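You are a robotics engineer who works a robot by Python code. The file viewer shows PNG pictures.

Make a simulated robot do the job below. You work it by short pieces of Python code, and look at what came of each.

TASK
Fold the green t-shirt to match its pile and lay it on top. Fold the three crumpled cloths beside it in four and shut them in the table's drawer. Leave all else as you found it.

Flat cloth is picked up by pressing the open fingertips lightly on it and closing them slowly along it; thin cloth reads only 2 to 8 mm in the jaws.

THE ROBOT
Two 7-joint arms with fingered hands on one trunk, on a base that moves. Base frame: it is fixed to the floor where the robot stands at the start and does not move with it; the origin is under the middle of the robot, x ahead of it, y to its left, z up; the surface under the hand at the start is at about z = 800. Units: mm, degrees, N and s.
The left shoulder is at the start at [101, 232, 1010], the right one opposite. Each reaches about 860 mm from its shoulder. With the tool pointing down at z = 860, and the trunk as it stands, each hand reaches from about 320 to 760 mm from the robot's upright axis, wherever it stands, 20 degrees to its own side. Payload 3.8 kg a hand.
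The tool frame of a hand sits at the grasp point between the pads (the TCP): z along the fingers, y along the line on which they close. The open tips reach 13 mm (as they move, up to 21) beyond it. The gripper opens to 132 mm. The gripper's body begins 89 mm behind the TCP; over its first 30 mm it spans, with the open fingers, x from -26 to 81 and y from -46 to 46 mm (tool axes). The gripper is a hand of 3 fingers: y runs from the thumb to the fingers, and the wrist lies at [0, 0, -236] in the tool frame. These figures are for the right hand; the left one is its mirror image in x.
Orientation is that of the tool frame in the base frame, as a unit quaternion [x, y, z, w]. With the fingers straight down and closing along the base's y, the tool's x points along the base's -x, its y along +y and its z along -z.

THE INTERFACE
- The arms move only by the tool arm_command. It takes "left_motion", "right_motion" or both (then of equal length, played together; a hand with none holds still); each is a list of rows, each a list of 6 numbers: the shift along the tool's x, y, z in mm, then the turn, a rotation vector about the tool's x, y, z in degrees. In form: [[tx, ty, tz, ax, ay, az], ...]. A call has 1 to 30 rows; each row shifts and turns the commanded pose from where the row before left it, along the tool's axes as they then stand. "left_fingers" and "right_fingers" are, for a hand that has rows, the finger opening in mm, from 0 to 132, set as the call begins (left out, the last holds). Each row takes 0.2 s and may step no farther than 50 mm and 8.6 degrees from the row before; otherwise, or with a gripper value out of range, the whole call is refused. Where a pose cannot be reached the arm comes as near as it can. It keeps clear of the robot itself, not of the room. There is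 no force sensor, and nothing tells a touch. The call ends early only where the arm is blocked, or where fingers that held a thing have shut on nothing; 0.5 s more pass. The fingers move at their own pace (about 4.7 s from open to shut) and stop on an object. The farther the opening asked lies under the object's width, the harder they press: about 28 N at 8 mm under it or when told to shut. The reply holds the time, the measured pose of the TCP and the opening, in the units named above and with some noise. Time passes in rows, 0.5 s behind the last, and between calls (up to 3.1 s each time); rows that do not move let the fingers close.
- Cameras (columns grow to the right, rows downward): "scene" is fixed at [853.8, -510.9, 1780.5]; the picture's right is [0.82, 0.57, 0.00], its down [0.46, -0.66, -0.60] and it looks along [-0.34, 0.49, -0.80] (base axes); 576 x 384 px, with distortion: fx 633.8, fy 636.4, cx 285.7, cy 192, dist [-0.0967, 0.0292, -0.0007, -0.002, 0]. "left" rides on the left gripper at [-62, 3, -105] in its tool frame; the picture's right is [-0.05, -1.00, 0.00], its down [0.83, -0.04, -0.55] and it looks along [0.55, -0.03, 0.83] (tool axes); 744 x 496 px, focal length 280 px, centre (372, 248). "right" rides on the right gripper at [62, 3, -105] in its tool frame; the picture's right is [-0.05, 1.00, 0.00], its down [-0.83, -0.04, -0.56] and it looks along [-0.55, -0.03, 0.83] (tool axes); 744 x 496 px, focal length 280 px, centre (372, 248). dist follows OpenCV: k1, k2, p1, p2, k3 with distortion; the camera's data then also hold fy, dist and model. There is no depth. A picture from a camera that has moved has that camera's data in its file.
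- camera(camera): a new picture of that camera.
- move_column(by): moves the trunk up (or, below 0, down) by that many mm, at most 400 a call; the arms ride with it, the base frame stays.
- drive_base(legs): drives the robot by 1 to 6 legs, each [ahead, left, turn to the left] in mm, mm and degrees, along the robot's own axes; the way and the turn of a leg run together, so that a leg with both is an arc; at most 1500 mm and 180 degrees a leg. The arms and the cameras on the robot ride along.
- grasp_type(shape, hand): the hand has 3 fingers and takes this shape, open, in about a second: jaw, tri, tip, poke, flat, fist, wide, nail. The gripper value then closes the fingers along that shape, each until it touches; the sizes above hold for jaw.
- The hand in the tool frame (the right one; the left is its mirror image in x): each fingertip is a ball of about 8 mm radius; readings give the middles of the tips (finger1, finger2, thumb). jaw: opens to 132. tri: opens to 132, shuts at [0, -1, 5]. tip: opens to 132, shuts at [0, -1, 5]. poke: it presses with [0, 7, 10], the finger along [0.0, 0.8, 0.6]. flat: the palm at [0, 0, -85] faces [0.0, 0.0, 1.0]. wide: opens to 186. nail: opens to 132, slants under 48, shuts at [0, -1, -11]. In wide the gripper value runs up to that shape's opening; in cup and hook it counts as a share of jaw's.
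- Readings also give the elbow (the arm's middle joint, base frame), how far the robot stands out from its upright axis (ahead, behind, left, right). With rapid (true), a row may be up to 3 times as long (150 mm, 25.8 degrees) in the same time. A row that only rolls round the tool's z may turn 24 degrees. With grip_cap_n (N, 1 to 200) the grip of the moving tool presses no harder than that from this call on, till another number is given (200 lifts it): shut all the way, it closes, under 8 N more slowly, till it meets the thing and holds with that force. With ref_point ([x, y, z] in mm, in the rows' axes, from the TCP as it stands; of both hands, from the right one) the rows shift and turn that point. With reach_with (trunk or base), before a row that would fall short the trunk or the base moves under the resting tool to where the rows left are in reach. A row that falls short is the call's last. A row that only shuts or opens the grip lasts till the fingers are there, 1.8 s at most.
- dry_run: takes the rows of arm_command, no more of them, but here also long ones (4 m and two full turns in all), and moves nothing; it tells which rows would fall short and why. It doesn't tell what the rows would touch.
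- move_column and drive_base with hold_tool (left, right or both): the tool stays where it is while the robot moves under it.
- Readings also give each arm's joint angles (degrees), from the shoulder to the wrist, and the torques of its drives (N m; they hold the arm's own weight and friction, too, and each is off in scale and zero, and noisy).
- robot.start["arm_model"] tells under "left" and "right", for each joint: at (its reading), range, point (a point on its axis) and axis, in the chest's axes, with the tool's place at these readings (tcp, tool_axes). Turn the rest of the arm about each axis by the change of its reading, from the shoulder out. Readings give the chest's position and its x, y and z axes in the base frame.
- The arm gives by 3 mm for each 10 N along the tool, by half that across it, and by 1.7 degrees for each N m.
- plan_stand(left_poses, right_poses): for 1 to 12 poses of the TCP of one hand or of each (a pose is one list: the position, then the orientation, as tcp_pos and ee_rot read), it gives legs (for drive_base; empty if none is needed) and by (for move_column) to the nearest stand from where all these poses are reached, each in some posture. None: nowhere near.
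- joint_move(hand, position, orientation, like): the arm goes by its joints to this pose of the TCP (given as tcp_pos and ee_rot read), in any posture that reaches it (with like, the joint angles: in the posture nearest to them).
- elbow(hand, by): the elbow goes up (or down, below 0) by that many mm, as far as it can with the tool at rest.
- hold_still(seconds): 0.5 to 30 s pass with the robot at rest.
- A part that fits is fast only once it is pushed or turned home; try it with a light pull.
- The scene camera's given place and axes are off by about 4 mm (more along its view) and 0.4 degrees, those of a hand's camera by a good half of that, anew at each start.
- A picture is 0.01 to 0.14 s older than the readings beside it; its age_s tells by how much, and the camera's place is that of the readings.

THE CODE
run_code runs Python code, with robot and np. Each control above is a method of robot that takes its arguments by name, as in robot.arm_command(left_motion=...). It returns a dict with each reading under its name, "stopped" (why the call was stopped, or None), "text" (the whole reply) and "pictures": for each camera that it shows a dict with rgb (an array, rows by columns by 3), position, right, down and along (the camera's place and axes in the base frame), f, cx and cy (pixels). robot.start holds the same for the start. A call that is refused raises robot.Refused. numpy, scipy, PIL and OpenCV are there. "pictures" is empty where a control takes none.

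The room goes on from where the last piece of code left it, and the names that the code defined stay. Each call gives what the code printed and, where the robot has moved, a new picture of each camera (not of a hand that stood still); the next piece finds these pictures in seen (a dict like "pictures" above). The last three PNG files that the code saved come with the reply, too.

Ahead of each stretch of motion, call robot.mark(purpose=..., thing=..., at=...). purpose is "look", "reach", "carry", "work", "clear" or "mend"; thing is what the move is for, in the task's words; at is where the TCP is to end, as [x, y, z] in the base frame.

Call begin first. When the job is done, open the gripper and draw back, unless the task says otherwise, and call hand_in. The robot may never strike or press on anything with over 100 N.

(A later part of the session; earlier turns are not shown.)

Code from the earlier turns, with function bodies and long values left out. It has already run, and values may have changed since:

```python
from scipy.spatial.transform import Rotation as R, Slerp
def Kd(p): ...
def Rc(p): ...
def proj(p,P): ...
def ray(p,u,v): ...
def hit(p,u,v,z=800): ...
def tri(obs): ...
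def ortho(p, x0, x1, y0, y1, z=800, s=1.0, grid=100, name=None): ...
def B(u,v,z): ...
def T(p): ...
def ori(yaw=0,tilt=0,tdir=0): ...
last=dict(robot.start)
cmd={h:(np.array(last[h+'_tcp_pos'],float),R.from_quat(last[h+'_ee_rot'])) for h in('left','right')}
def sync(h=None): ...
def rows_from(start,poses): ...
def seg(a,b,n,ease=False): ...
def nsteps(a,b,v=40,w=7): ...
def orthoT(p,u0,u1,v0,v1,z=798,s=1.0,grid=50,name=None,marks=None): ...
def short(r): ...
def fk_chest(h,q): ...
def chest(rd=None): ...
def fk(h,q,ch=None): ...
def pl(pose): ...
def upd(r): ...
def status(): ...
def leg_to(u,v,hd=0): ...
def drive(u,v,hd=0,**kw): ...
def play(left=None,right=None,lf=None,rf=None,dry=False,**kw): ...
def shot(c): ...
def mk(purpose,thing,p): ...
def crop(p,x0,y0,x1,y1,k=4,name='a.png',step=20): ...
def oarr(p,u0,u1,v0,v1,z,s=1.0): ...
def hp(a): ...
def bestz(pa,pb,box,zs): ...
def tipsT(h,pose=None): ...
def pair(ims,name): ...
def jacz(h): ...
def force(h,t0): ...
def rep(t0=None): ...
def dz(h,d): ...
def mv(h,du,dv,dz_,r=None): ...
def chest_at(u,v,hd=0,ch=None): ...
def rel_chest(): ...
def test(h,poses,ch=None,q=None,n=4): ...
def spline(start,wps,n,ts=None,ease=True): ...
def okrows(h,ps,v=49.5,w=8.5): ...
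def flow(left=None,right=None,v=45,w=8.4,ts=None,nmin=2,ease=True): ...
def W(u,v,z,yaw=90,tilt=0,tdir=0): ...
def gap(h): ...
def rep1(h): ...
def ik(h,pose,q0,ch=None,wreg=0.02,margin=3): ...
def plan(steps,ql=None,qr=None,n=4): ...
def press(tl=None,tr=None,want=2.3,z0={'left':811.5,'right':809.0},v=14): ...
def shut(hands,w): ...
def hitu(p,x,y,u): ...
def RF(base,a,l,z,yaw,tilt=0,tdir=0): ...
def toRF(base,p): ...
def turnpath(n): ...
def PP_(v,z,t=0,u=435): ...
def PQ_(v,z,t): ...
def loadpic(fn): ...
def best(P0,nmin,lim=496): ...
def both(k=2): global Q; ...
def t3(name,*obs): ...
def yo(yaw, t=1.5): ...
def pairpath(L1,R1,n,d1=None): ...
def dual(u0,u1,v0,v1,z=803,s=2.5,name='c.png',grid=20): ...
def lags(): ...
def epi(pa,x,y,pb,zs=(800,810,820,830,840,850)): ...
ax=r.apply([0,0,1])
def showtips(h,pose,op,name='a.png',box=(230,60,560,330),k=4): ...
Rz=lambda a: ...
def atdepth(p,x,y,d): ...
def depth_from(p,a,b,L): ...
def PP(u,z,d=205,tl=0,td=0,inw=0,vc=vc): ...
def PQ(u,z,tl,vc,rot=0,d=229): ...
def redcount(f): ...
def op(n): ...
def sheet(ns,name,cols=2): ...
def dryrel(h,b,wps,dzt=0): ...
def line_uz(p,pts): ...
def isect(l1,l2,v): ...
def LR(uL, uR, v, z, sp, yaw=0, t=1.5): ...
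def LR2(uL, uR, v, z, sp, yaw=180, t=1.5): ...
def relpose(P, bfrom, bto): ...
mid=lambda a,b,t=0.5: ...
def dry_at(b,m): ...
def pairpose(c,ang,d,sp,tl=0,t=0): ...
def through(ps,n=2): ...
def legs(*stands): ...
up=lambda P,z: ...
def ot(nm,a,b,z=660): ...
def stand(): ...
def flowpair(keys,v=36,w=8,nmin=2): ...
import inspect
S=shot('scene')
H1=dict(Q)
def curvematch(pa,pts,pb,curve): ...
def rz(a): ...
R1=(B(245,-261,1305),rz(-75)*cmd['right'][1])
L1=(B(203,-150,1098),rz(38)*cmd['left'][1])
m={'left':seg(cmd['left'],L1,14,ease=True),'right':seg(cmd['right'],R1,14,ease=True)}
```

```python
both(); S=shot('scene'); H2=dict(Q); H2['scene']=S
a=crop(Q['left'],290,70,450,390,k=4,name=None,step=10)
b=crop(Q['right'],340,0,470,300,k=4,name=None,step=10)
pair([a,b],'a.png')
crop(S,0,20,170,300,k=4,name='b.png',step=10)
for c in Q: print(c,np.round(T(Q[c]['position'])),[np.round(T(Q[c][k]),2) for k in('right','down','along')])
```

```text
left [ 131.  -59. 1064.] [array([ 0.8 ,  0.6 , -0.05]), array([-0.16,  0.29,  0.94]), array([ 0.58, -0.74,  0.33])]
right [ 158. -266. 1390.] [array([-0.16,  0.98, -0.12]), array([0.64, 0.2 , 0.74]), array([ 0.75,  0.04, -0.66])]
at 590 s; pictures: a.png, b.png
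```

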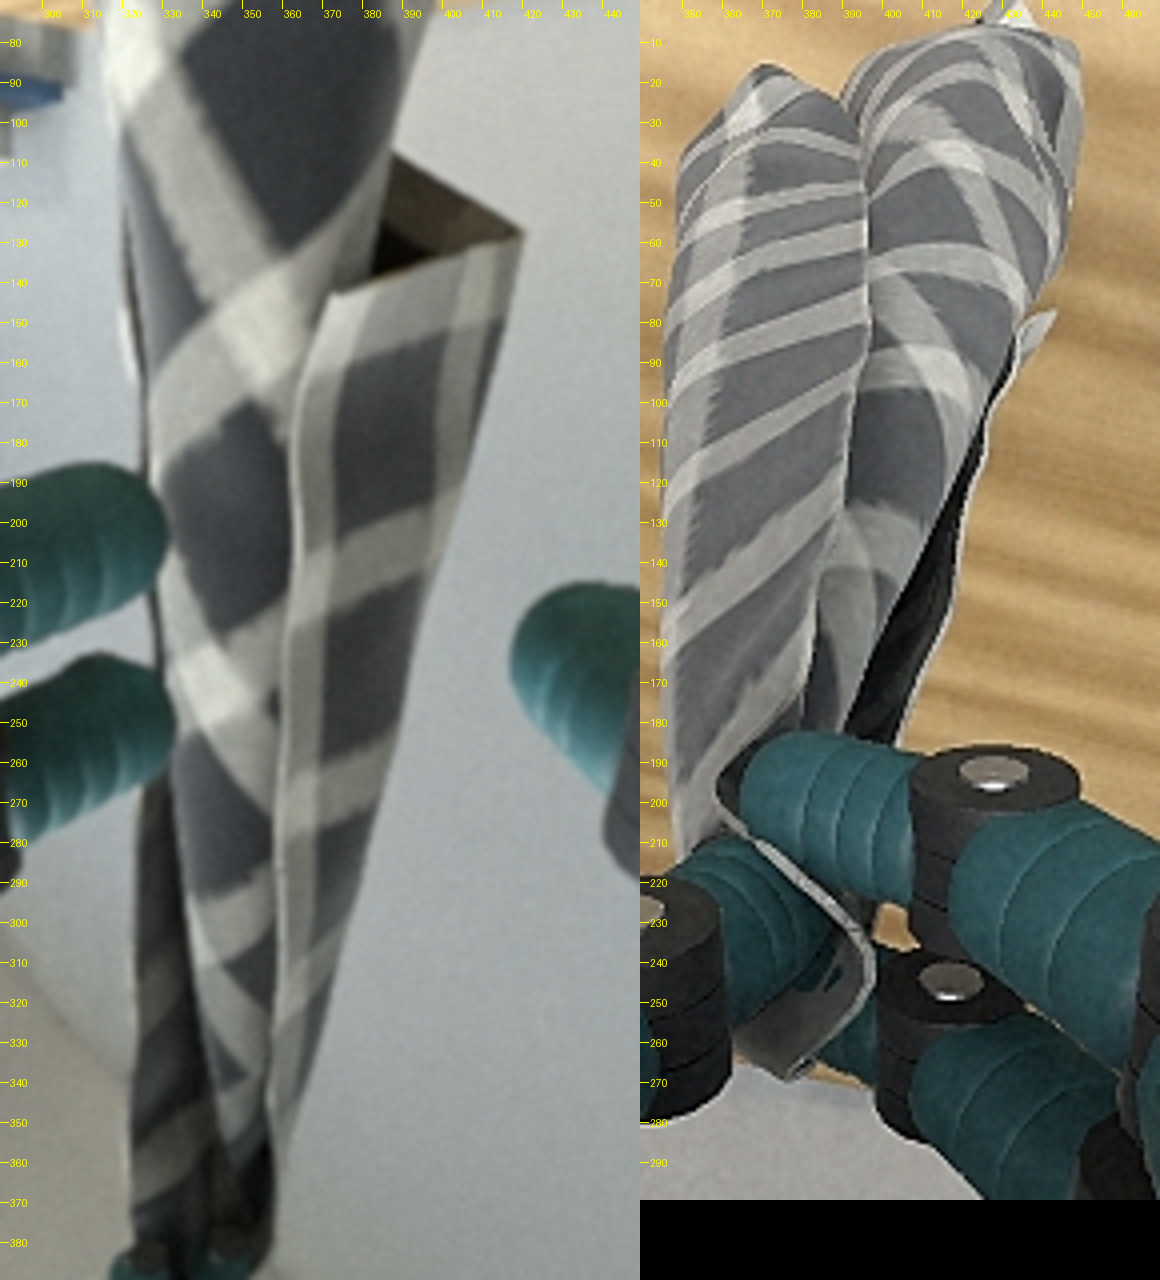

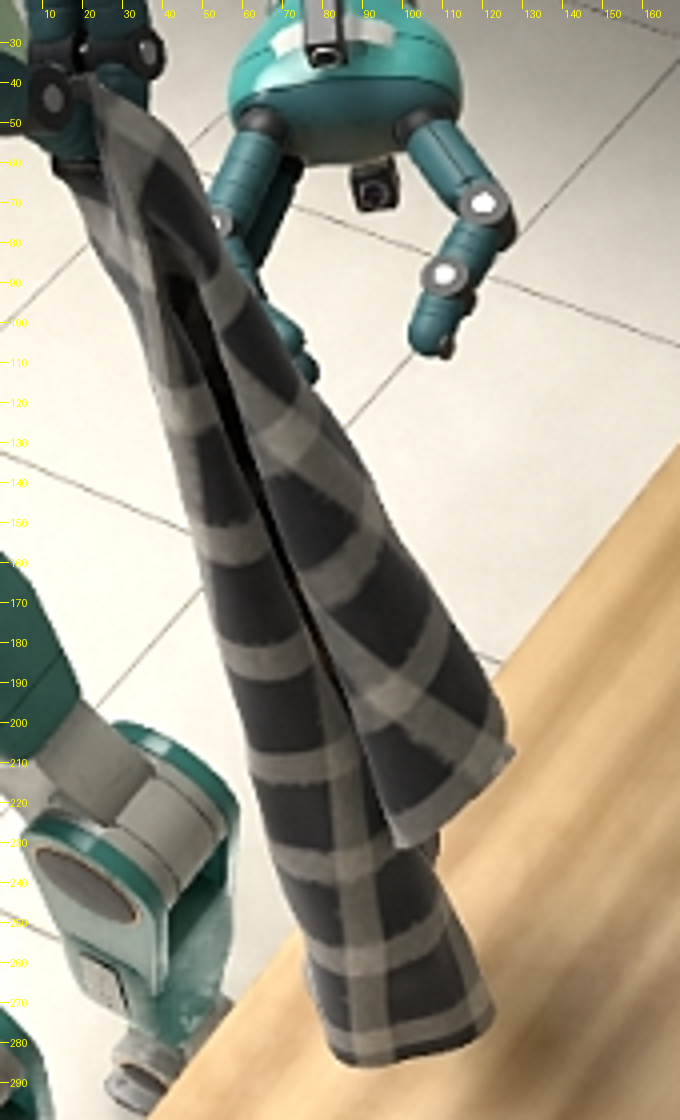

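```python
t3('corner',(Q['left'],372,143),(Q['right'],443,77))
curvematch(Q['left'],[(367,153),(363,170),(361,185),(363,205),(360,240),(358,275),(358,310)],Q['right'],[(443,77),(437,87),(431,92),(426,103),(425,116),(420,130),(418,150),(411,168),(404,185),(396,236)])
print('stripe crossings on the fold')
for a,b in [((356,150),(418,94)),((340,240),(403,133)),((350,158),(416,98))]:
    t3('x',(Q['left'],*a),(Q['right'],*b))
t3('fold of flap',(Q['left'],420,128),(S,128,206))
print(epi(Q['left'],420,128,S,zs=(1020,1030,1040,1050,1060)))
print(np.round(T(hit(Q['left'],420,128,1040))))
for x,y in [(446,55),(437,68),(430,84),(420,108),(410,135),(398,158),(389,182)]:
    print((x,y),[np.round(T(hit(Q['right'],x,y,z))[:2]).tolist() for z in (1000,1050,1100,1150,1200)])
```

```text
corner [ 248.8 -217.1 1059. ] [[-0.9, -0.4], [0.2, 0.7]]
(367, 153) [ 247. -219. 1066.] [443.  78.] 0.2
(363, 170) [ 246. -221. 1077.] [442.  79.] 0.3
(361, 185) [ 247. -223. 1087.] [439.  84.] 0.2
(363, 205) [ 254. -231. 1103.] [429.  97.] 0.0
(360, 240) [ 255. -234. 1132.] [425. 110.] 0.4
(358, 275) [ 257. -238. 1165.] [421. 128.] 0.1
(358, 310) [ 260. -240. 1201.] [417. 153.] 0.2
stripe crossings on the fold
x [ 261.1 -242.  1066.2] [[7.9, 3.2], [-1.8, -6.5]]
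x [ 263.  -256.4 1145.1] [[12.5, 5.7], [-5.2, -14.1]]
x [ 260.6 -244.9 1073.1] [[10.8, 4.4], [-2.4, -9.3]]
fold of flap [ 331.7 -261.8 1042.1] [[-5.4, -0.0], [3.4, -0.9]]
[(1020, [186.7, 392.1]), (1030, [160.6, 298.8]), (1040, [138.5, 218.1]), (1050, [119.8, 148.2]), (1060, [103.7, 87.5])]
[ 352. -275. 1040.]
(446, 55) [[242.0, -213.0], [231.0, -220.0], [221.0, -227.0], [210.0, -234.0], [199.0, -240.0]]
(437, 68) [[257.0, -219.0], [244.0, -225.0], [231.0, -231.0], [219.0, -237.0], [206.0, -243.0]]
(430, 84) [[275.0, -222.0], [260.0, -227.0], [245.0, -233.0], [230.0, -239.0], [215.0, -244.0]]
(420, 108) [[305.0, -225.0], [286.0, -231.0], [267.0, -236.0], [248.0, -241.0], [230.0, -246.0]]
(410, 135) [[344.0, -229.0], [320.0, -233.0], [296.0, -238.0], [272.0, -243.0], [248.0, -248.0]]
(398, 158) [[383.0, -237.0], [354.0, -241.0], [325.0, -244.0], [296.0, -248.0], [267.0, -252.0]]
(389, 182) [[428.0, -241.0], [394.0, -244.0], [359.0, -248.0], [324.0, -251.0], [290.0, -254.0]]
at 590 s; pictures: none, as the robot has not moved
```

```python
def movecam(p,c0,c1,rot):
    q=dict(p); q['position']=c1+rot.apply(np.array(p['position'])-c0)
    for k in('right','down','along'): q[k]=rot.apply(np.array(p[k]))
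    return q
A1=movecam(H1['left'],B(233.4,-260.9,1304.9),B(245.1,-261.8,1304.5),rz(-75))
S1=movecam(H1['scene'],B(233.4,-260.9,1304.9),B(245.1,-261.8,1304.5),rz(-75))
for n,a,b in [('corner',(357,142),(372,143)),('stripe1 hem',(374,131),(408,132)),('stripe1 x1',(377,147),(403,151)),('stripe1 x2',(380,194),(399,205)),('stripe1 x3',(386,244),(386,258)),('hem x2',(363,195),(363,220)),('hem x3',(366,243),(358,277))]:
    t3(n,(A1,*a),(H2['left'],*b))
# top views of the rays at several heights
import matplotlib; matplotlib.use('Agg'); import matplotlib.pyplot as plt
fig,ax=plt.subplots(1,3,figsize=(16,6))
def sil(p,curve,z,axx,col):
    # silhouette curve -> line in the plane z
    C=np.array(curve,float); t=np.linspace(0,len(C)-1,120); CC=np.c_[np.interp(t,range(len(C)),C[:,0]),np.interp(t,range(len(C)),C[:,1])]
    P=np.array([T(hit(p,x,y,z)) for x,y in CC]); o=T(p['position']); 
    ok=np.array([np.dot(B(*q)-p['position'],p['along'])>0 for q in P])
    axx.plot(P[ok,0],P[ok,1],col)
for axx,z in zip(ax,(1040,1075,1110)):
    sil(H2['left'],[(315,70),(319,100),(324,130),(326,170),(329,210),(332,250),(337,300)],z,axx,'r')
    sil(H2['left'],[(396,70),(387,108),(381,135)],z,axx,'r')
    sil(H2['left'],[(372,143),(367,153),(363,170),(361,185),(363,205),(360,240),(358,275)],z,axx,'m')
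    sil(H2['left'],[(420,128),(412,160),(403,190),(393,230),(382,270)],z,axx,'m--')
    sil(H2['right'],[(450,30),(446,55),(437,68),(433,84),(420,110),(410,135),(398,158),(389,182)],z,axx,'b')
    sil(H2['right'],[(443,77),(437,87),(431,92),(426,103),(425,116),(420,130),(418,150)],z,axx,'c')
    sil(A1,[(352,60),(356,100),(362,136)],z,axx,'g')
    sil(A1,[(357,142),(362,155),(364,170),(362,195),(365,220),(365,245)],z,axx,'y')
    axx.set_xlim(200,340); axx.set_ylim(-320,-180); axx.set_aspect('equal'); axx.grid(); axx.set_title(str(z))
plt.tight_layout(); plt.savefig('a.png',dpi=80)
```

```text
corner [ 254.8 -224.  1058.7] [[-0.0, 0.3], [0.0, -0.5]]
stripe1 hem [ 294.7 -231.2 1049. ] [[-0.0, -0.2], [-0.1, 0.2]]
stripe1 x1 [ 294.5 -234.9 1062.7] [[-0.0, 0.3], [0.0, -0.3]]
stripe1 x2 [ 298.3 -238.9 1106.1] [[-0.6, 1.7], [-0.3, -1.9]]
stripe1 x3 [ 295.5 -248.7 1158.1] [[-1.3, 2.0], [-0.9, -2.3]]
hem x2 [ 255.2 -232.  1113.8] [[-0.5, 1.3], [-0.4, -1.9]]
hem x3 [ 257.4 -238.  1167.2] [[0.0, -0.1], [0.1, 0.1]]
Traceback (most recent call last):
  File "code268", line 11, in <module>
    import matplotlib; matplotlib.use('Agg'); import matplotlib.pyplot as plt
    ^^^^^^^^^^^^^^^^^
ModuleNotFoundError: No module named 'matplotlib'
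at 590 s; pictures: none, as the robot has not moved
```

```python
print('table left end',np.round(T(hit(S,238,46,800))),np.round(T(hit(S,568,157,800))))
oR=cmd['right'][1]; oL=cmd['left'][1]
print(np.round(T(oR.apply([0,0,1])),2),np.round(T(oR.apply([0,1,0])),2))
for vv,zz in((-110,1180),(-80,1170),(-60,1165)):
    Rw=[(B(247,-246,1265),oR),(B(250,-190,1215),oR),(B(250,vv,zz),oR)]
    Lw=[(B(200,-120,1070),oL),(B(198,-60,1020),oL),(B(195,vv+105,zz-200),oL)]
    m=flow(Lw,Rw,v=25); print(vv,len(m['left'])); play(**m,dry=True)
```

```text
table left end [157. 353. 800.] [928. 352. 800.]
[ 0.26 -0.08 -0.96] [-0.21  0.97 -0.14]
-110 11
dry: every row is in reach
-80 12
dry: every row is in reach
-60 13
dry: right hand would fall short: row 13 (row 13: the arm is stretched; short by 7.0 mm and 0.0 degrees; no clear posture reaches the last pose from here; it does with the base 100.0 mm ahead and 0.0 to the left; it does with the tool turned by [13.0, -6.0, 4.0] degrees about the base axes; with reach_with the robot looks for a place from which the rows are in reach)
at 590 s; pictures: scene
```

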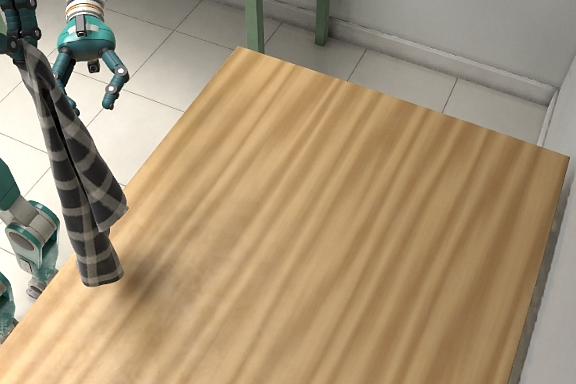

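```python
vv,zz=-100,1175
Rw=[(B(247,-251,1268),oR),(B(250,-195,1212),oR),(B(250,vv,zz),oR)]
Lw=[(B(200,-125,1070),oL),(B(198,-70,1020),oL),(B(195,vv+100,zz-200),oL)]
mk('work','dark cloth, to open the flap at its second corner',Rw[-1][0])
m=flow(Lw,Rw,v=22); print(len(m['left']))
if play(**m,dry=True): play(**m)
status()
```

```text
14
dry: every row is in reach
t 594.2 base uv [-296.6 -197.9] hd -1.8 chest [-275. -200. 1130.] travel [-426.0, 56.0]
left tcpT [ 1.957e+02 -5.000e-01  9.759e+02] cmd [195.  -0. 975.] w 34.2 q [  77.  103.  -85.  126. -124.  -19.  115.]
right tcpT [ 250.  -100.7 1174.8] cmd [ 250. -100. 1175.] w 0.0 q [144.  12. -83.  37. -75. 100. 131.]
at 594 s; pictures: scene, right, left
```

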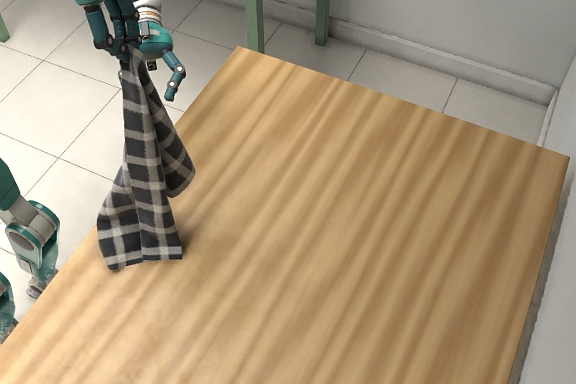

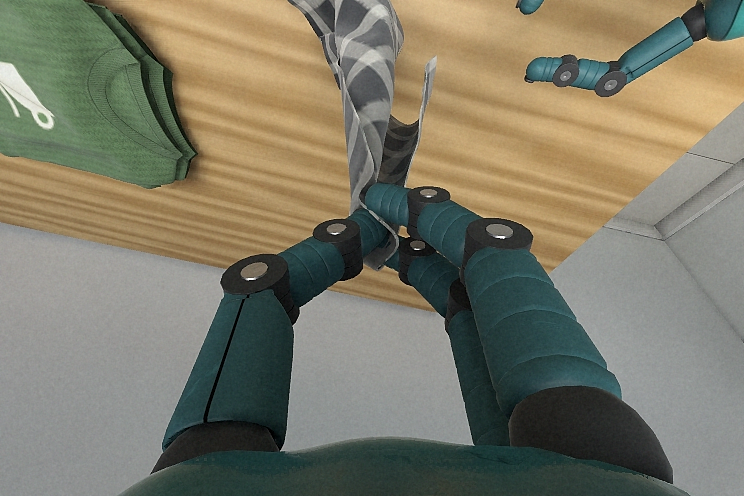

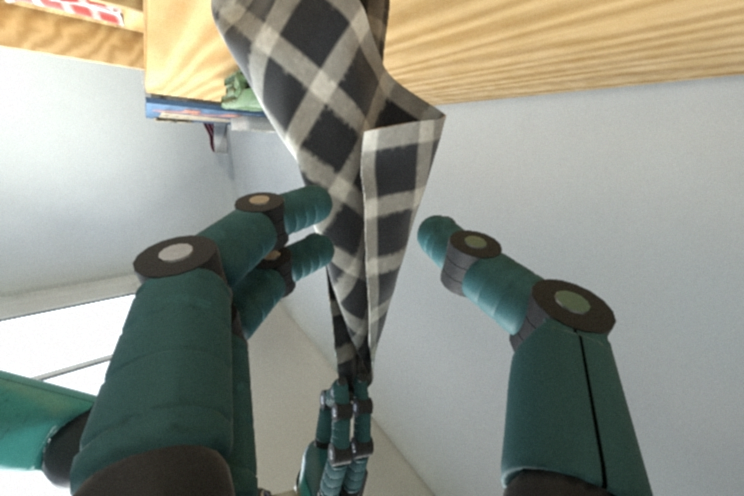

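```python
both(); S=shot('scene'); H3=dict(Q); H3['scene']=S
a=crop(Q['left'],300,70,470,370,k=4,name=None,step=10)
b=crop(Q['right'],340,0,470,220,k=5,name=None,step=10)
pair([a,b],'a.png')
crop(S,80,20,220,280,k=4,name='b.png',step=10)
for c in Q: print(c,np.round(T(Q[c]['position'])),[np.round(T(Q[c][k]),2) for k in('right','down','along')])
```

```text
left [124.  92. 942.] [array([ 0.8 ,  0.6 , -0.05]), array([-0.16,  0.29,  0.94]), array([ 0.58, -0.75,  0.33])]
right [ 163. -105. 1260.] [array([-0.16,  0.98, -0.12]), array([0.64, 0.2 , 0.74]), array([ 0.75,  0.04, -0.66])]
at 596 s; pictures: a.png, b.png
```

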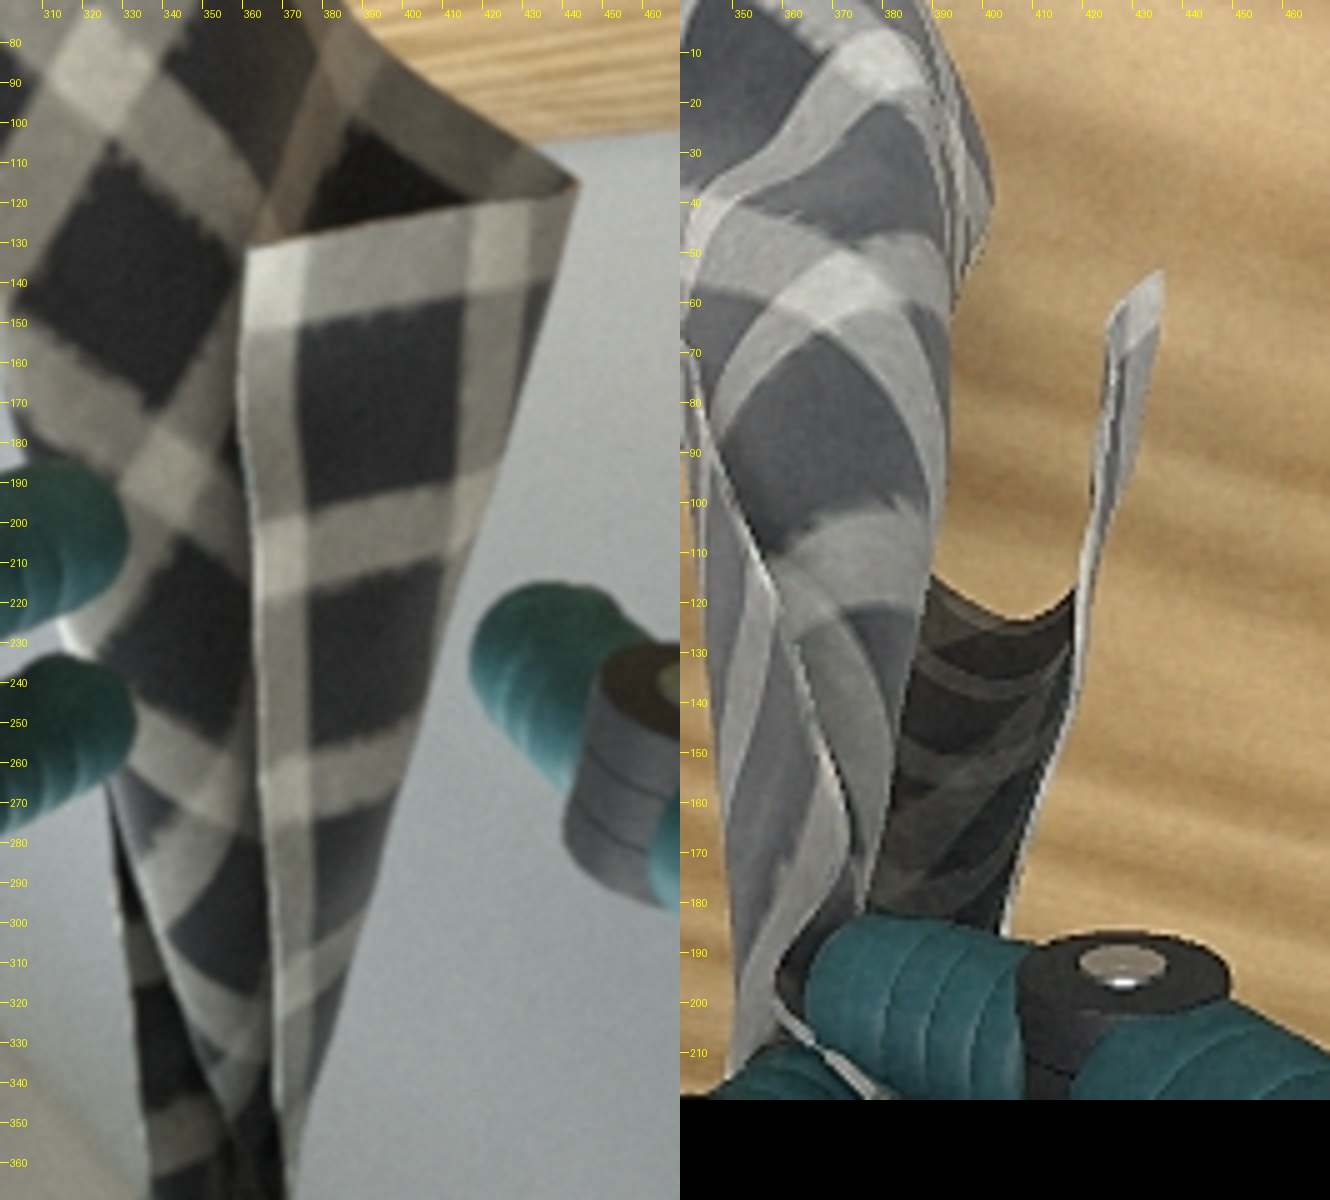

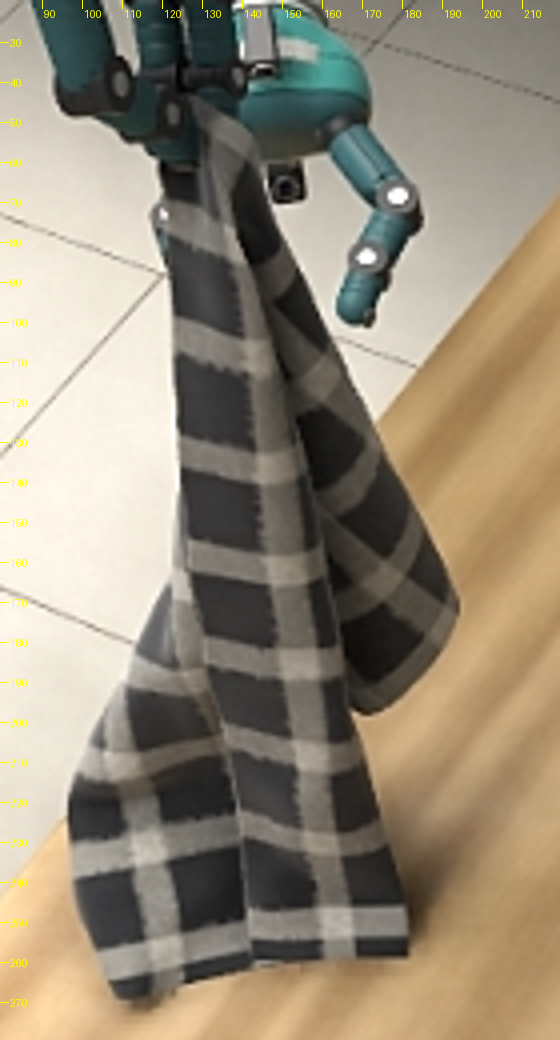

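```python
c=t3('corner',(Q['left'],361,132),(Q['right'],436,54))
t3('border',(Q['left'],360,152),(Q['right'],435,65))
t3('inner border',(Q['left'],376,129),(Q['right'],427,60))
curvematch(Q['left'],[(359,170),(362,200),(363,230),(364,260),(367,300)],Q['right'],[(436,54),(435,65),(432,80),(430,92),(424,106),(421,125),(420,140),(414,155),(408,172),(405,186)])
curvematch(Q['left'],[(395,125),(418,121),(432,119),(444,115)],Q['right'],[(427,60),(424,66),(423,90),(419,116),(414,121),(408,123),(400,121),(390,114)])
for x,y in [(402,40),(394,60),(393,90),(389,115),(383,145)]:
    print((x,y),[np.round(T(hit(Q['right'],x,y,z))[:2]).tolist() for z in (880,920,950,980,1020)])
```

```text
corner [234.9 -69.8 930.5] [[0.4, 0.1], [-0.1, -0.4]]
border [238.5 -70.7 943.5] [[4.2, 1.5], [-0.8, -3.5]]
inner border [245.6 -74.2 926.6] [[-5.0, -1.6], [1.1, 3.8]]
(359, 170) [235. -71. 954.] [435.  61.] 0.2
(362, 200) [239. -72. 975.] [434.  72.] 0.2
(363, 230) [242. -73. 998.] [431.  85.] 0.0
(364, 260) [ 247.  -77. 1025.] [425. 103.] 0.0
(367, 300) [ 254.  -79. 1064.] [420. 134.] 0.2
(395, 125) [266. -73. 923.] [423.  84.] 0.2
(418, 121) [285. -70. 919.] [421. 102.] 0.1
(432, 119) [313. -82. 914.] [405. 122.] 0.0
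(444, 115) [311. -70. 912.] [414. 121.] 3.6
(402, 40) [[241.0, -105.0], [233.0, -105.0], [227.0, -105.0], [220.0, -105.0], [212.0, -105.0]]
(394, 60) [[261.0, -109.0], [251.0, -109.0], [243.0, -109.0], [235.0, -108.0], [225.0, -108.0]]
(393, 90) [[293.0, -104.0], [279.0, -104.0], [269.0, -104.0], [258.0, -104.0], [245.0, -104.0]]
(389, 115) [[323.0, -102.0], [307.0, -102.0], [294.0, -103.0], [281.0, -103.0], [264.0, -103.0]]
(383, 145) [[367.0, -102.0], [345.0, -102.0], [329.0, -102.0], [313.0, -103.0], [292.0, -103.0]]
at 596 s; pictures: none, as the robot has not moved
```

```python
o2=rz(32)*oL
Lw=[(B(185,-35,970),rz(18)*oL),(B(205,-63,962),o2),(B(252,-68,951),o2)]
m=flow(Lw,None,v=22,w=6); print(len(m['left']))
for p in m['left']: print(np.round(T(p[0]+p[1].apply([0,25,5]))),np.round(T(p[0]+p[1].apply([0,-25,5]))))
mk('reach','second corner of the dark cloth',Lw[-1][0])
if play(**m,dry=True): play(**m)
status()
```

```text
10
[175. -25. 973.] [213.   6. 973.]
[172. -34. 973.] [209.   0. 972.]
[172. -44. 971.] [206.  -7. 971.]
[174. -55. 969.] [204. -15. 969.]
[178. -68. 967.] [205. -25. 967.]
[189. -81. 964.] [211. -37. 964.]
[202. -89. 960.] [221. -42. 960.]
[217. -91. 957.] [235. -45. 956.]
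[233. -93. 953.] [252. -46. 953.]
[247. -93. 950.] [266. -47. 950.]
dry: every row is in reach
t 600.2 base uv [-296.6 -197.9] hd -1.8 chest [-274. -200. 1129.] travel [-426.0, 56.0]
left tcpT [252.9 -68.6 951.7] cmd [252. -68. 951.] w 34.2 q [ 36.  51. -26. 134.   4. -54. -39.]
right tcpT [ 249.8 -100.6 1174.8] cmd [ 250. -100. 1175.] w 0.0 q [145.  12. -83.  37. -75. 101. 131.]
at 600 s; pictures: scene, left
```

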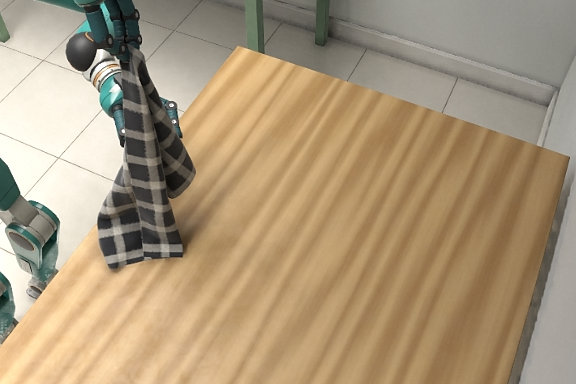

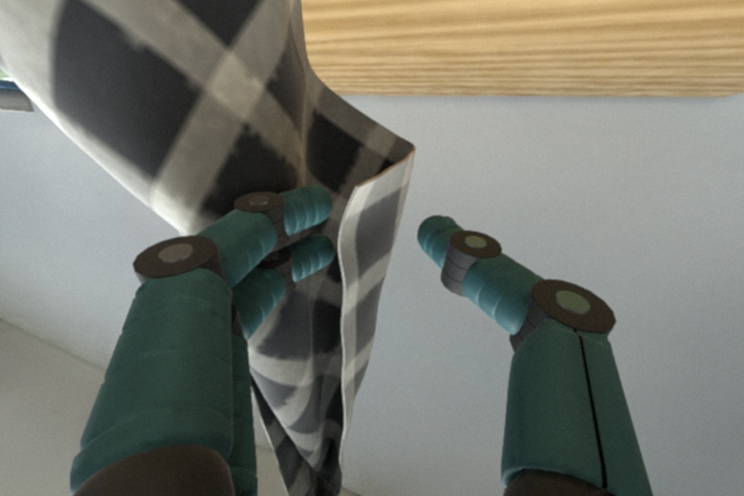

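```python
both(); H4=dict(Q)
a=crop(Q['left'],280,120,470,330,k=4,name=None,step=10)
b=crop(Q['right'],370,0,500,170,k=5,name=None,step=10)
pair([a,b],'a.png')
P=(np.array(last['left_tcp_pos']),R.from_quat(last['left_ee_rot']))
X=B(*t3('corner',(Q['left'],355,186),(Q['right'],436,54)))
print('corner in tool',np.round(P[1].inv().apply(X-P[0]),1), 'tool x in table',np.round(T(P[1].apply([1,0,0])),2))
Pr=(np.array(last['right_tcp_pos']),R.from_quat(last['right_ee_rot']))
print('dist',np.linalg.norm(Pr[0]-P[0]))
```

```text
corner [235.1 -69.6 929.8] [[0.2, 0.0], [-0.0, -0.1]]
corner in tool [-25.2   7.4 -10.2] tool x in table [ 0.23 -0.09  0.97]
dist 225.4072536543577
at 600 s; pictures: a.png
```

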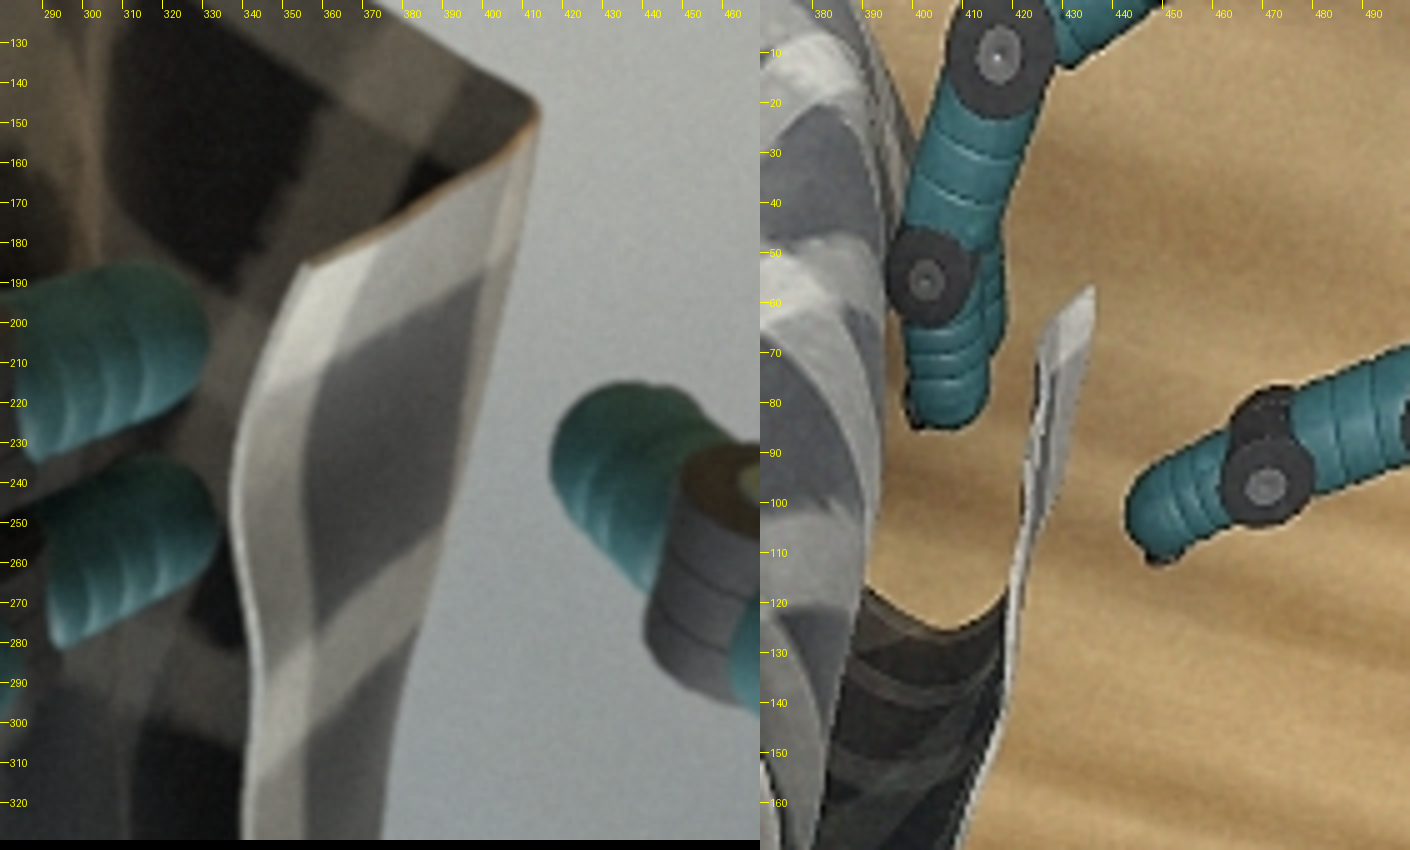

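```python
L1=(B(258,-70,950),o2)
mk('reach','second corner of the dark cloth',L1[0])
play(left=seg(cmd['left'],L1,2)+[L1]*6,lf=0)
print(gap('left'),gap('right'),last['left_fingertips'],last['left_width'])
```

```text
6.1 5.7 [[-12.2, 2.6, 6.0], [11.8, 1.6, 5.1], [0.1, -4.0, 4.3]] 0.0
at 603 s; pictures: scene, left
```

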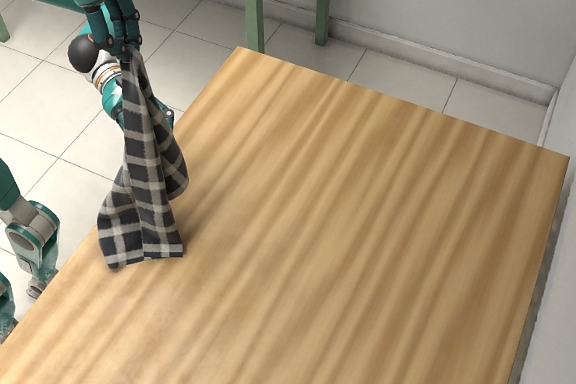

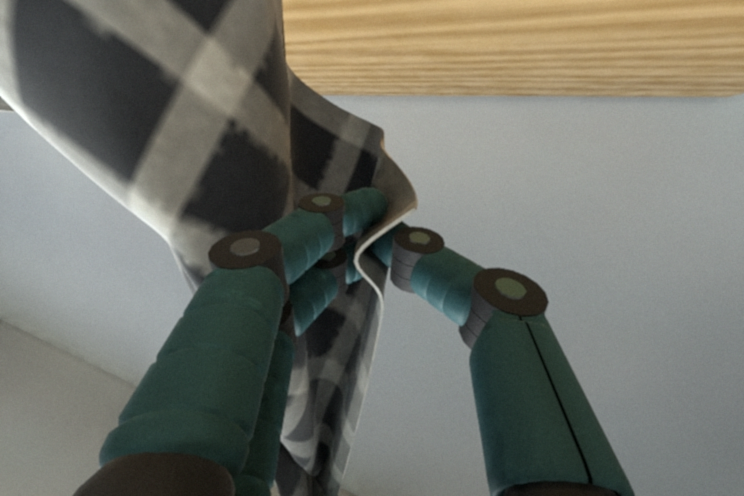

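```python
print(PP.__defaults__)
def oLeft(pdir,tilt): # thumb to the left of the pointing direction
    return ori(pdir+180,tilt,pdir)
print(np.degrees((oLeft(-22,76)*o2.inv()).magnitude()))
vc=-190
Lf,Rf=PP(200,1215,d=212,inw=8,vc=vc)
oRm=Slerp([0,1],R.concatenate([oR,Rf[1]]))
Lw=[(B(245,-50,1040),oLeft(-52,62)),(B(222,-60,1140),oLeft(-78,35)),Lf]
Rw=[(B(240,-165,1215),oRm(.4)),(B(222,-245,1230),oRm(.8)),Rf]
m=flow(Lw,Rw,v=32,w=7,ts=None)
print(len(m['left']),[int(np.linalg.norm(a[0]-b[0])) for a,b in zip(m['left'],m['right'])])
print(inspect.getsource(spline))
play(**m,dry=True)
```

```text
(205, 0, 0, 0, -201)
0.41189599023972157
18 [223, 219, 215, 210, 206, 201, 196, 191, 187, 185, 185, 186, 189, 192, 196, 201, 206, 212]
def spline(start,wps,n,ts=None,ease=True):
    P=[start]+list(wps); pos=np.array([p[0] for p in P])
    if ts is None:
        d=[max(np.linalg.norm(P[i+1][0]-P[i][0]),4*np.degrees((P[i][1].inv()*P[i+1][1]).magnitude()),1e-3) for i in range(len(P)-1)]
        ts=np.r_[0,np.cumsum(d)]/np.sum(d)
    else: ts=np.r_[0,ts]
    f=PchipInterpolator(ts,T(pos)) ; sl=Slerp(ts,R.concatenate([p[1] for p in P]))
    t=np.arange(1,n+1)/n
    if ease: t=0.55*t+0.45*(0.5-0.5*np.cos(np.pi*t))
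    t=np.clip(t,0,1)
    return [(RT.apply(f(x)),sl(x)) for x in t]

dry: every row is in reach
at 603 s; pictures: scene
```

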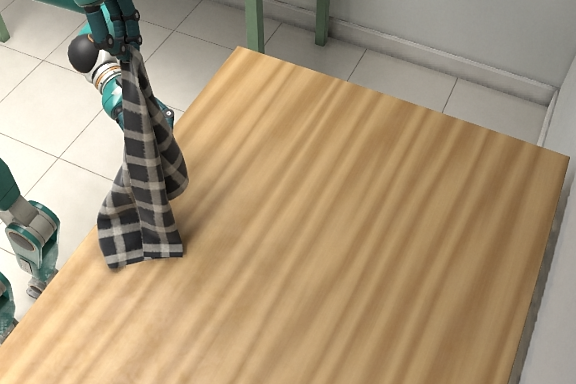

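```python
mk('work','dark cloth, spread between both hands',Lf[0])
play(**m)
status(); print(gap('left'),gap('right'))
```

```text
STOPPED: stopped in row 16 (left hand): the arm was blocked; the commanded pose is now the measured one
time: 606.5
left_tcp_pos: [218.7, -33.4, 1177.2]
left_ee_rot: [0.782, -0.593, 0.155, 0.116]
left_width: 0.0
left_shape: jaw
left_fingertips: [[-11.5, 0.0, 4.6], [12.6, 1.2, 4.8], [0.0, -2.0, 2.8]]
left_joint angles: [111.4, 64.1, -45.7, 86.3, 112.5, -103.4, -113.6]
left_joint torques: [10.23, 2.48, 6.41, -0.61, 0.05, 0.55, -0.16]
left_elbow: [5.8, 209.0, 1226.0]
right_tcp_pos: [255.6, -216.3, 1230.3]
right_ee_rot: [-0.691, 0.72, 0.036, 0.059]
right_width: 0.0
right_shape: jaw
right_fingertips: [[12.2, 2.4, 5.2], [-12.0, 1.0, 5.6], [0.0, -3.4, 2.8]]
right_joint angles: [139.4, 43.6, -74.6, 61.7, -63.0, 106.6, 65.9]
right_joint torques: [19.33, 7.15, 3.48, -2.37, -0.19, -0.32, 0.22]
right_elbow: [102.8, -473.9, 1328.9]
left joints allow a turn about the tool's z of: [60.0, -300.0]
right joints allow a turn about the tool's z of: [110.0, -240.0]
trunk travel left (down, up): [-427.0, 55.0]
robot x, y, heading: [-261.2, -242.7, 7.5]
stands out: [570.0, 280.0, 490.0, 340.0]
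chest position: [-239.7, -239.9, 1129.7]
chest axes: [[0.9333, 0.1217, -0.338], [-0.1297, 0.9916, -0.001], [0.335, 0.0448, 0.9412]]
stopped in row 16 (left hand): the arm was blocked; the commanded pose is now the measured one
t 606.5 base uv [-296.6 -197.8] hd -1.7 chest [-275. -198. 1130.] travel [-427.0, 55.0]
left tcpT [ 210.5  -67.9 1177.2] cmd [ 210.5  -67.9 1177.2] w 0.0 q [ 111.   64.  -46.   86.  112. -103. -114.]
right tcpT [ 217.7 -254.4 1230.3] cmd [ 217.7 -254.4 1230.3] w 0.0 q [139.  44. -75.  62. -63. 107.  66.]
2.6 5.1
at 607 s; pictures: scene, right, left
```

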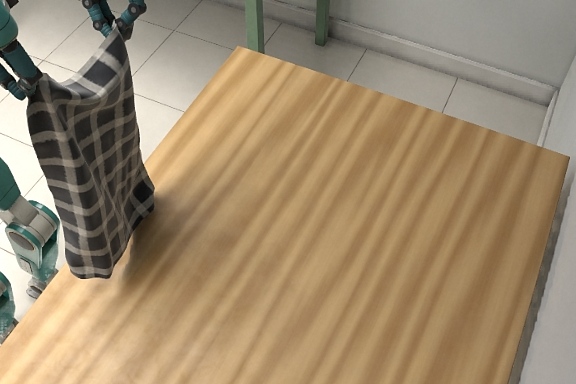

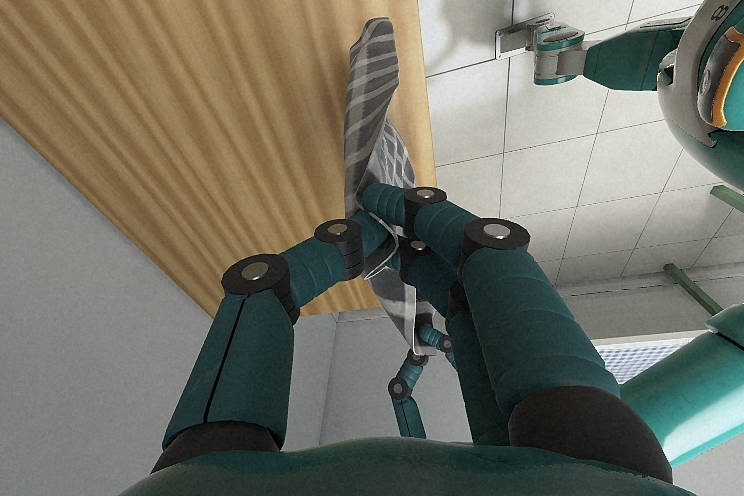

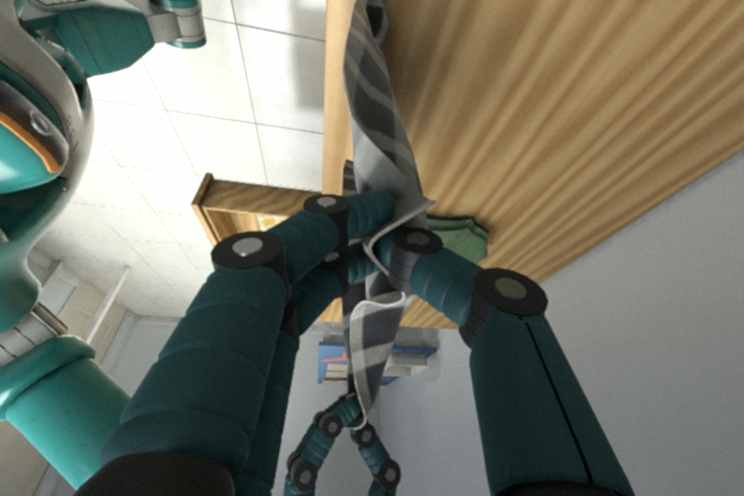

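```python
print(robot.start['arm_model']['left']['at'],robot.start['arm_model']['left']['range'])
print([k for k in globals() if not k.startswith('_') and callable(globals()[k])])
for z in (1215,1150,1100):
  for u in (200,95):
    Lf,Rf=PP(u,z,d=222,inw=8,vc=vc)
    m=pairpath(Lf,Rf,6)
    a={h+'_motion':rows_from(cmd[h],m[h]) for h in m}
    print(u,z,robot.dry_run(**a)['text'][:600].split('\n')[0:3])
```

```text
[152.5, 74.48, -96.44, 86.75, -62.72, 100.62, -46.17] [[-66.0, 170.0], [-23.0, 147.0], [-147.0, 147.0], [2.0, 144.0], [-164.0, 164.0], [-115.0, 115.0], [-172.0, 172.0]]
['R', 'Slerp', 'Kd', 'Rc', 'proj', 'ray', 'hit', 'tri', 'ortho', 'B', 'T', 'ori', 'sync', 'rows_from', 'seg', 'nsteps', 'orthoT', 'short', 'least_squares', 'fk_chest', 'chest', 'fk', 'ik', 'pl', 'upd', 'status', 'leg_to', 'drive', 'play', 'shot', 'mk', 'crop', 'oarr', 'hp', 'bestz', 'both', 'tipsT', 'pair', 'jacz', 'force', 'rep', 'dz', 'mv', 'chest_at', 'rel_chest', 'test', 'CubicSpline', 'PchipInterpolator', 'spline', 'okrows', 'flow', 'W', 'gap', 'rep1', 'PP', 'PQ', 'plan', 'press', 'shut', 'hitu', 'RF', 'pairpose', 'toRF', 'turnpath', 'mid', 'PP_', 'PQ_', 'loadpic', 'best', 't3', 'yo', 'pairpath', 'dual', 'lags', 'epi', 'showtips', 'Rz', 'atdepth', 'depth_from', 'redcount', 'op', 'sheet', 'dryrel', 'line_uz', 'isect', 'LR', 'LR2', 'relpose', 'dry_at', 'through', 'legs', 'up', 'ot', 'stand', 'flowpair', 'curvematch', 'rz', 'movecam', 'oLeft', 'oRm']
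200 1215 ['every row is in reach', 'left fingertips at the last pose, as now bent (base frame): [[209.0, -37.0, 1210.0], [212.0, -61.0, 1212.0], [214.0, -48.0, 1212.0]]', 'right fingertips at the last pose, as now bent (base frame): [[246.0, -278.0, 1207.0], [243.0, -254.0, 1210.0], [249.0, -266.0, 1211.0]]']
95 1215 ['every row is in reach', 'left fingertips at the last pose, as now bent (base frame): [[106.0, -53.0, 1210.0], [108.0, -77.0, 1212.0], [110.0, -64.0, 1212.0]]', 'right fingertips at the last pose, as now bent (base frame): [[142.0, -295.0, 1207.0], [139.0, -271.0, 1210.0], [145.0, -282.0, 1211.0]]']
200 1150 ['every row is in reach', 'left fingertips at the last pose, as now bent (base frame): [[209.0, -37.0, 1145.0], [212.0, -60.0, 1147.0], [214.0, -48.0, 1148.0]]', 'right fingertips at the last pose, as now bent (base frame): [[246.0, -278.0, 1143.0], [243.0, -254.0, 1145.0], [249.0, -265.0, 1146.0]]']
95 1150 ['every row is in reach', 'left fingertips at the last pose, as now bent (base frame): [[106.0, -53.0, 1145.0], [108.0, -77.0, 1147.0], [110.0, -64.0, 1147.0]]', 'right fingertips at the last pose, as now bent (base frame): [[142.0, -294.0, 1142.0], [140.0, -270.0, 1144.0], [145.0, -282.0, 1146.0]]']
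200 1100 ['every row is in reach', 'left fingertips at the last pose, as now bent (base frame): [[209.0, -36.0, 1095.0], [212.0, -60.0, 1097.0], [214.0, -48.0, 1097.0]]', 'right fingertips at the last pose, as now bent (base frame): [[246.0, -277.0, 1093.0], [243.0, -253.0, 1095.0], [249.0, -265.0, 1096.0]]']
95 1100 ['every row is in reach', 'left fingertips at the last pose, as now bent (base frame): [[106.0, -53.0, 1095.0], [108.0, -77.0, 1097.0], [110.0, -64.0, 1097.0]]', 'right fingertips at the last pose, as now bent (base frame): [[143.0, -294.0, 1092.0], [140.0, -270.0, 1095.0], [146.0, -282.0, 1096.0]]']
at 610 s; pictures: scene
```

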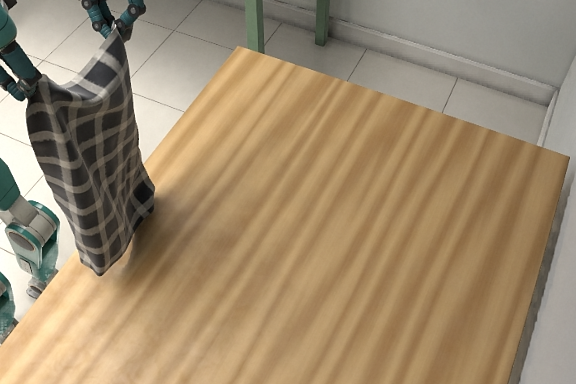

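```python
Lf,Rf=PP(100,1130,d=224,inw=8,vc=vc)
m=pairpath(Lf,Rf,8)
mk('work','dark cloth, spread between both hands',Lf[0])
play(**m)
status(); print(gap('left'),gap('right'))
```

```text
t 611.7 base uv [-296.6 -197.9] hd -1.8 chest [-275. -200. 1130.] travel [-427.0, 55.0]
left tcpT [ 101.1  -79.2 1130.4] cmd [ 100.  -78. 1130.] w 0.0 q [ 114.   67.  -51.  111.  118. -104. -100.]
right tcpT [ 100.3 -303.  1128.7] cmd [ 100. -302. 1130.] w 0.0 q [128.  65. -69. 109. -58.  94.  75.]
2.7 5.1
at 612 s; pictures: scene, right, left
```

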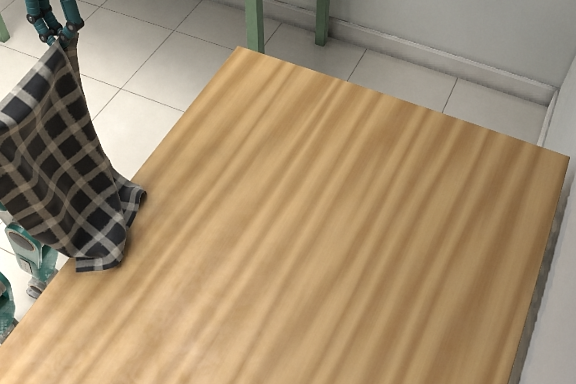

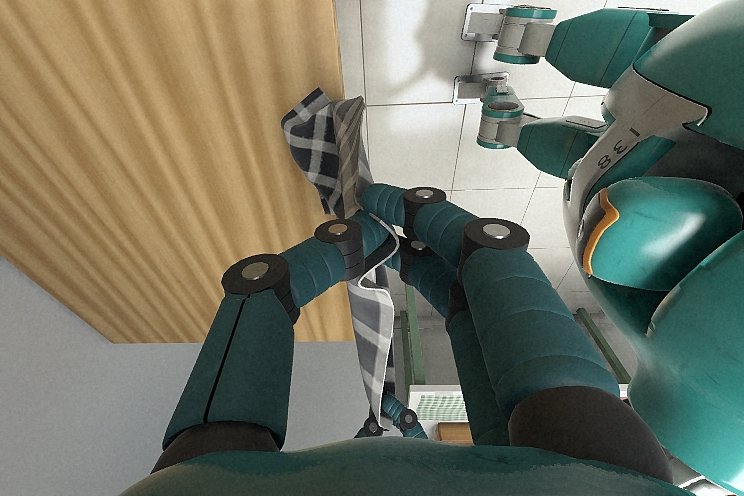

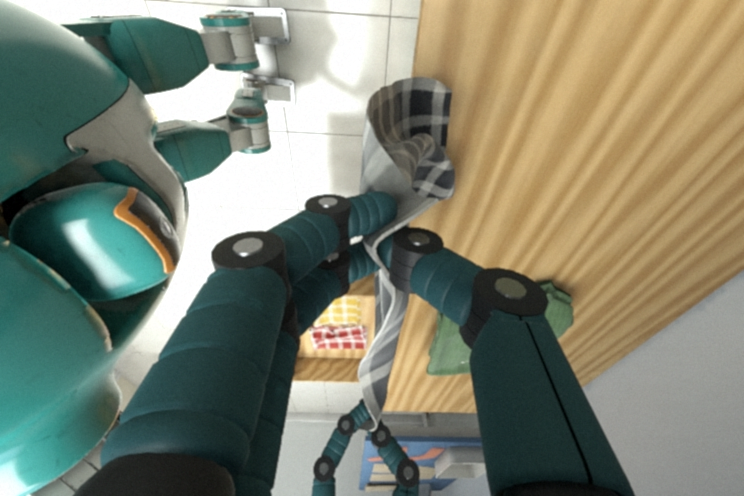

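```python
Lf,Rf=PP(95,1208,d=229,tl=14,td=0,inw=12,vc=vc)
m=pairpath(Lf,Rf,6)
mk('work','dark cloth, spread between both hands',Lf[0])
if play(**m,dry=True): play(**m)
status(); print(gap('left'),gap('right'))
```

```text
dry: every row is in reach
t 613.5 base uv [-296.6 -197.9] hd -1.8 chest [-274. -200. 1130.] travel [-427.0, 55.0]
left tcpT [  95.5  -77.  1207.4] cmd [  95.   -75.5 1208. ] w 0.0 q [ 124.   71.  -47.  113.  117. -104.  -97.]
right tcpT [  95.4 -305.9 1206.7] cmd [  95.  -304.5 1208. ] w 0.0 q [137.  70. -65. 111. -60.  94.  79.]
2.7 5.3
at 614 s; pictures: scene, right, left
```

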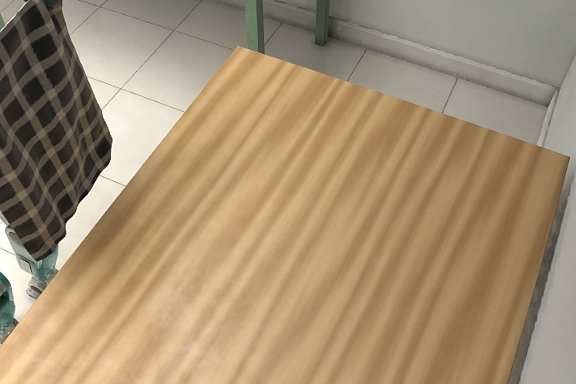

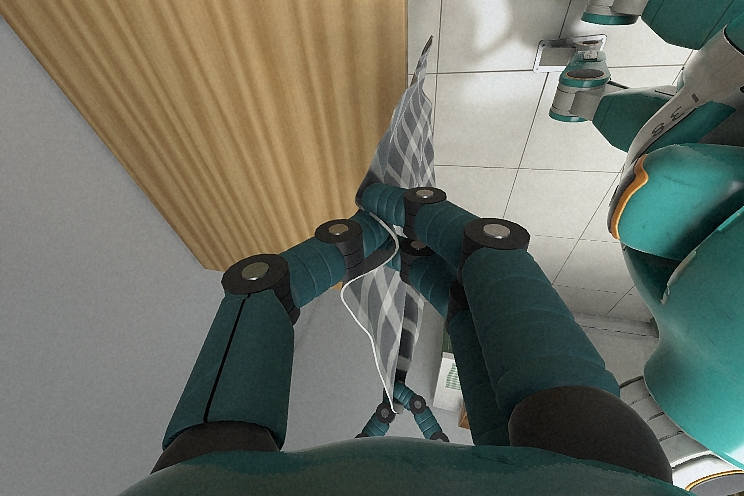

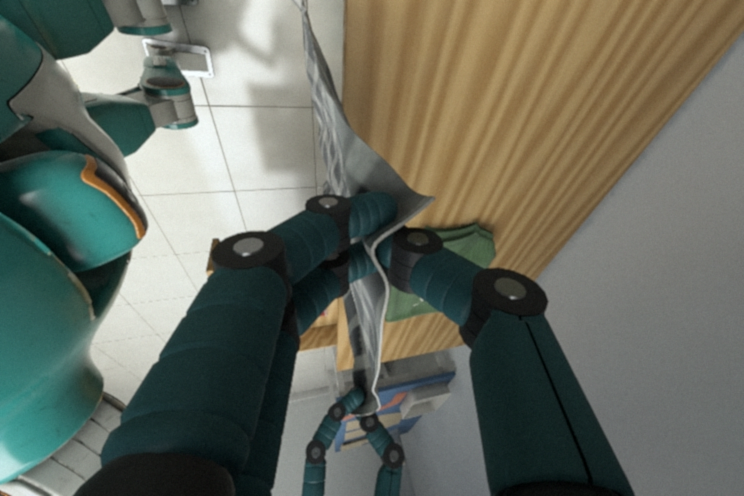

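```python
both(); S=shot('scene'); H5=dict(Q)
a=crop(Q['left'],280,0,470,440,k=3,name=None,step=20)
b=crop(Q['right'],300,0,490,440,k=3,name=None,step=20)
pair([a,b],'a.png')
crop(S,0,0,170,280,k=4,name='b.png',step=10)
print('edge',np.round(T(hit(Q['left'],343,20,800))),np.round(T(hit(Q['left'],342,90,800))),np.round(T(hit(Q['right'],408,20,800))))
```

```text
edge [146. -51. 800.] [ 147. -139.  800.] [ 137. -325.  800.]
at 617 s; pictures: a.png, b.png
```

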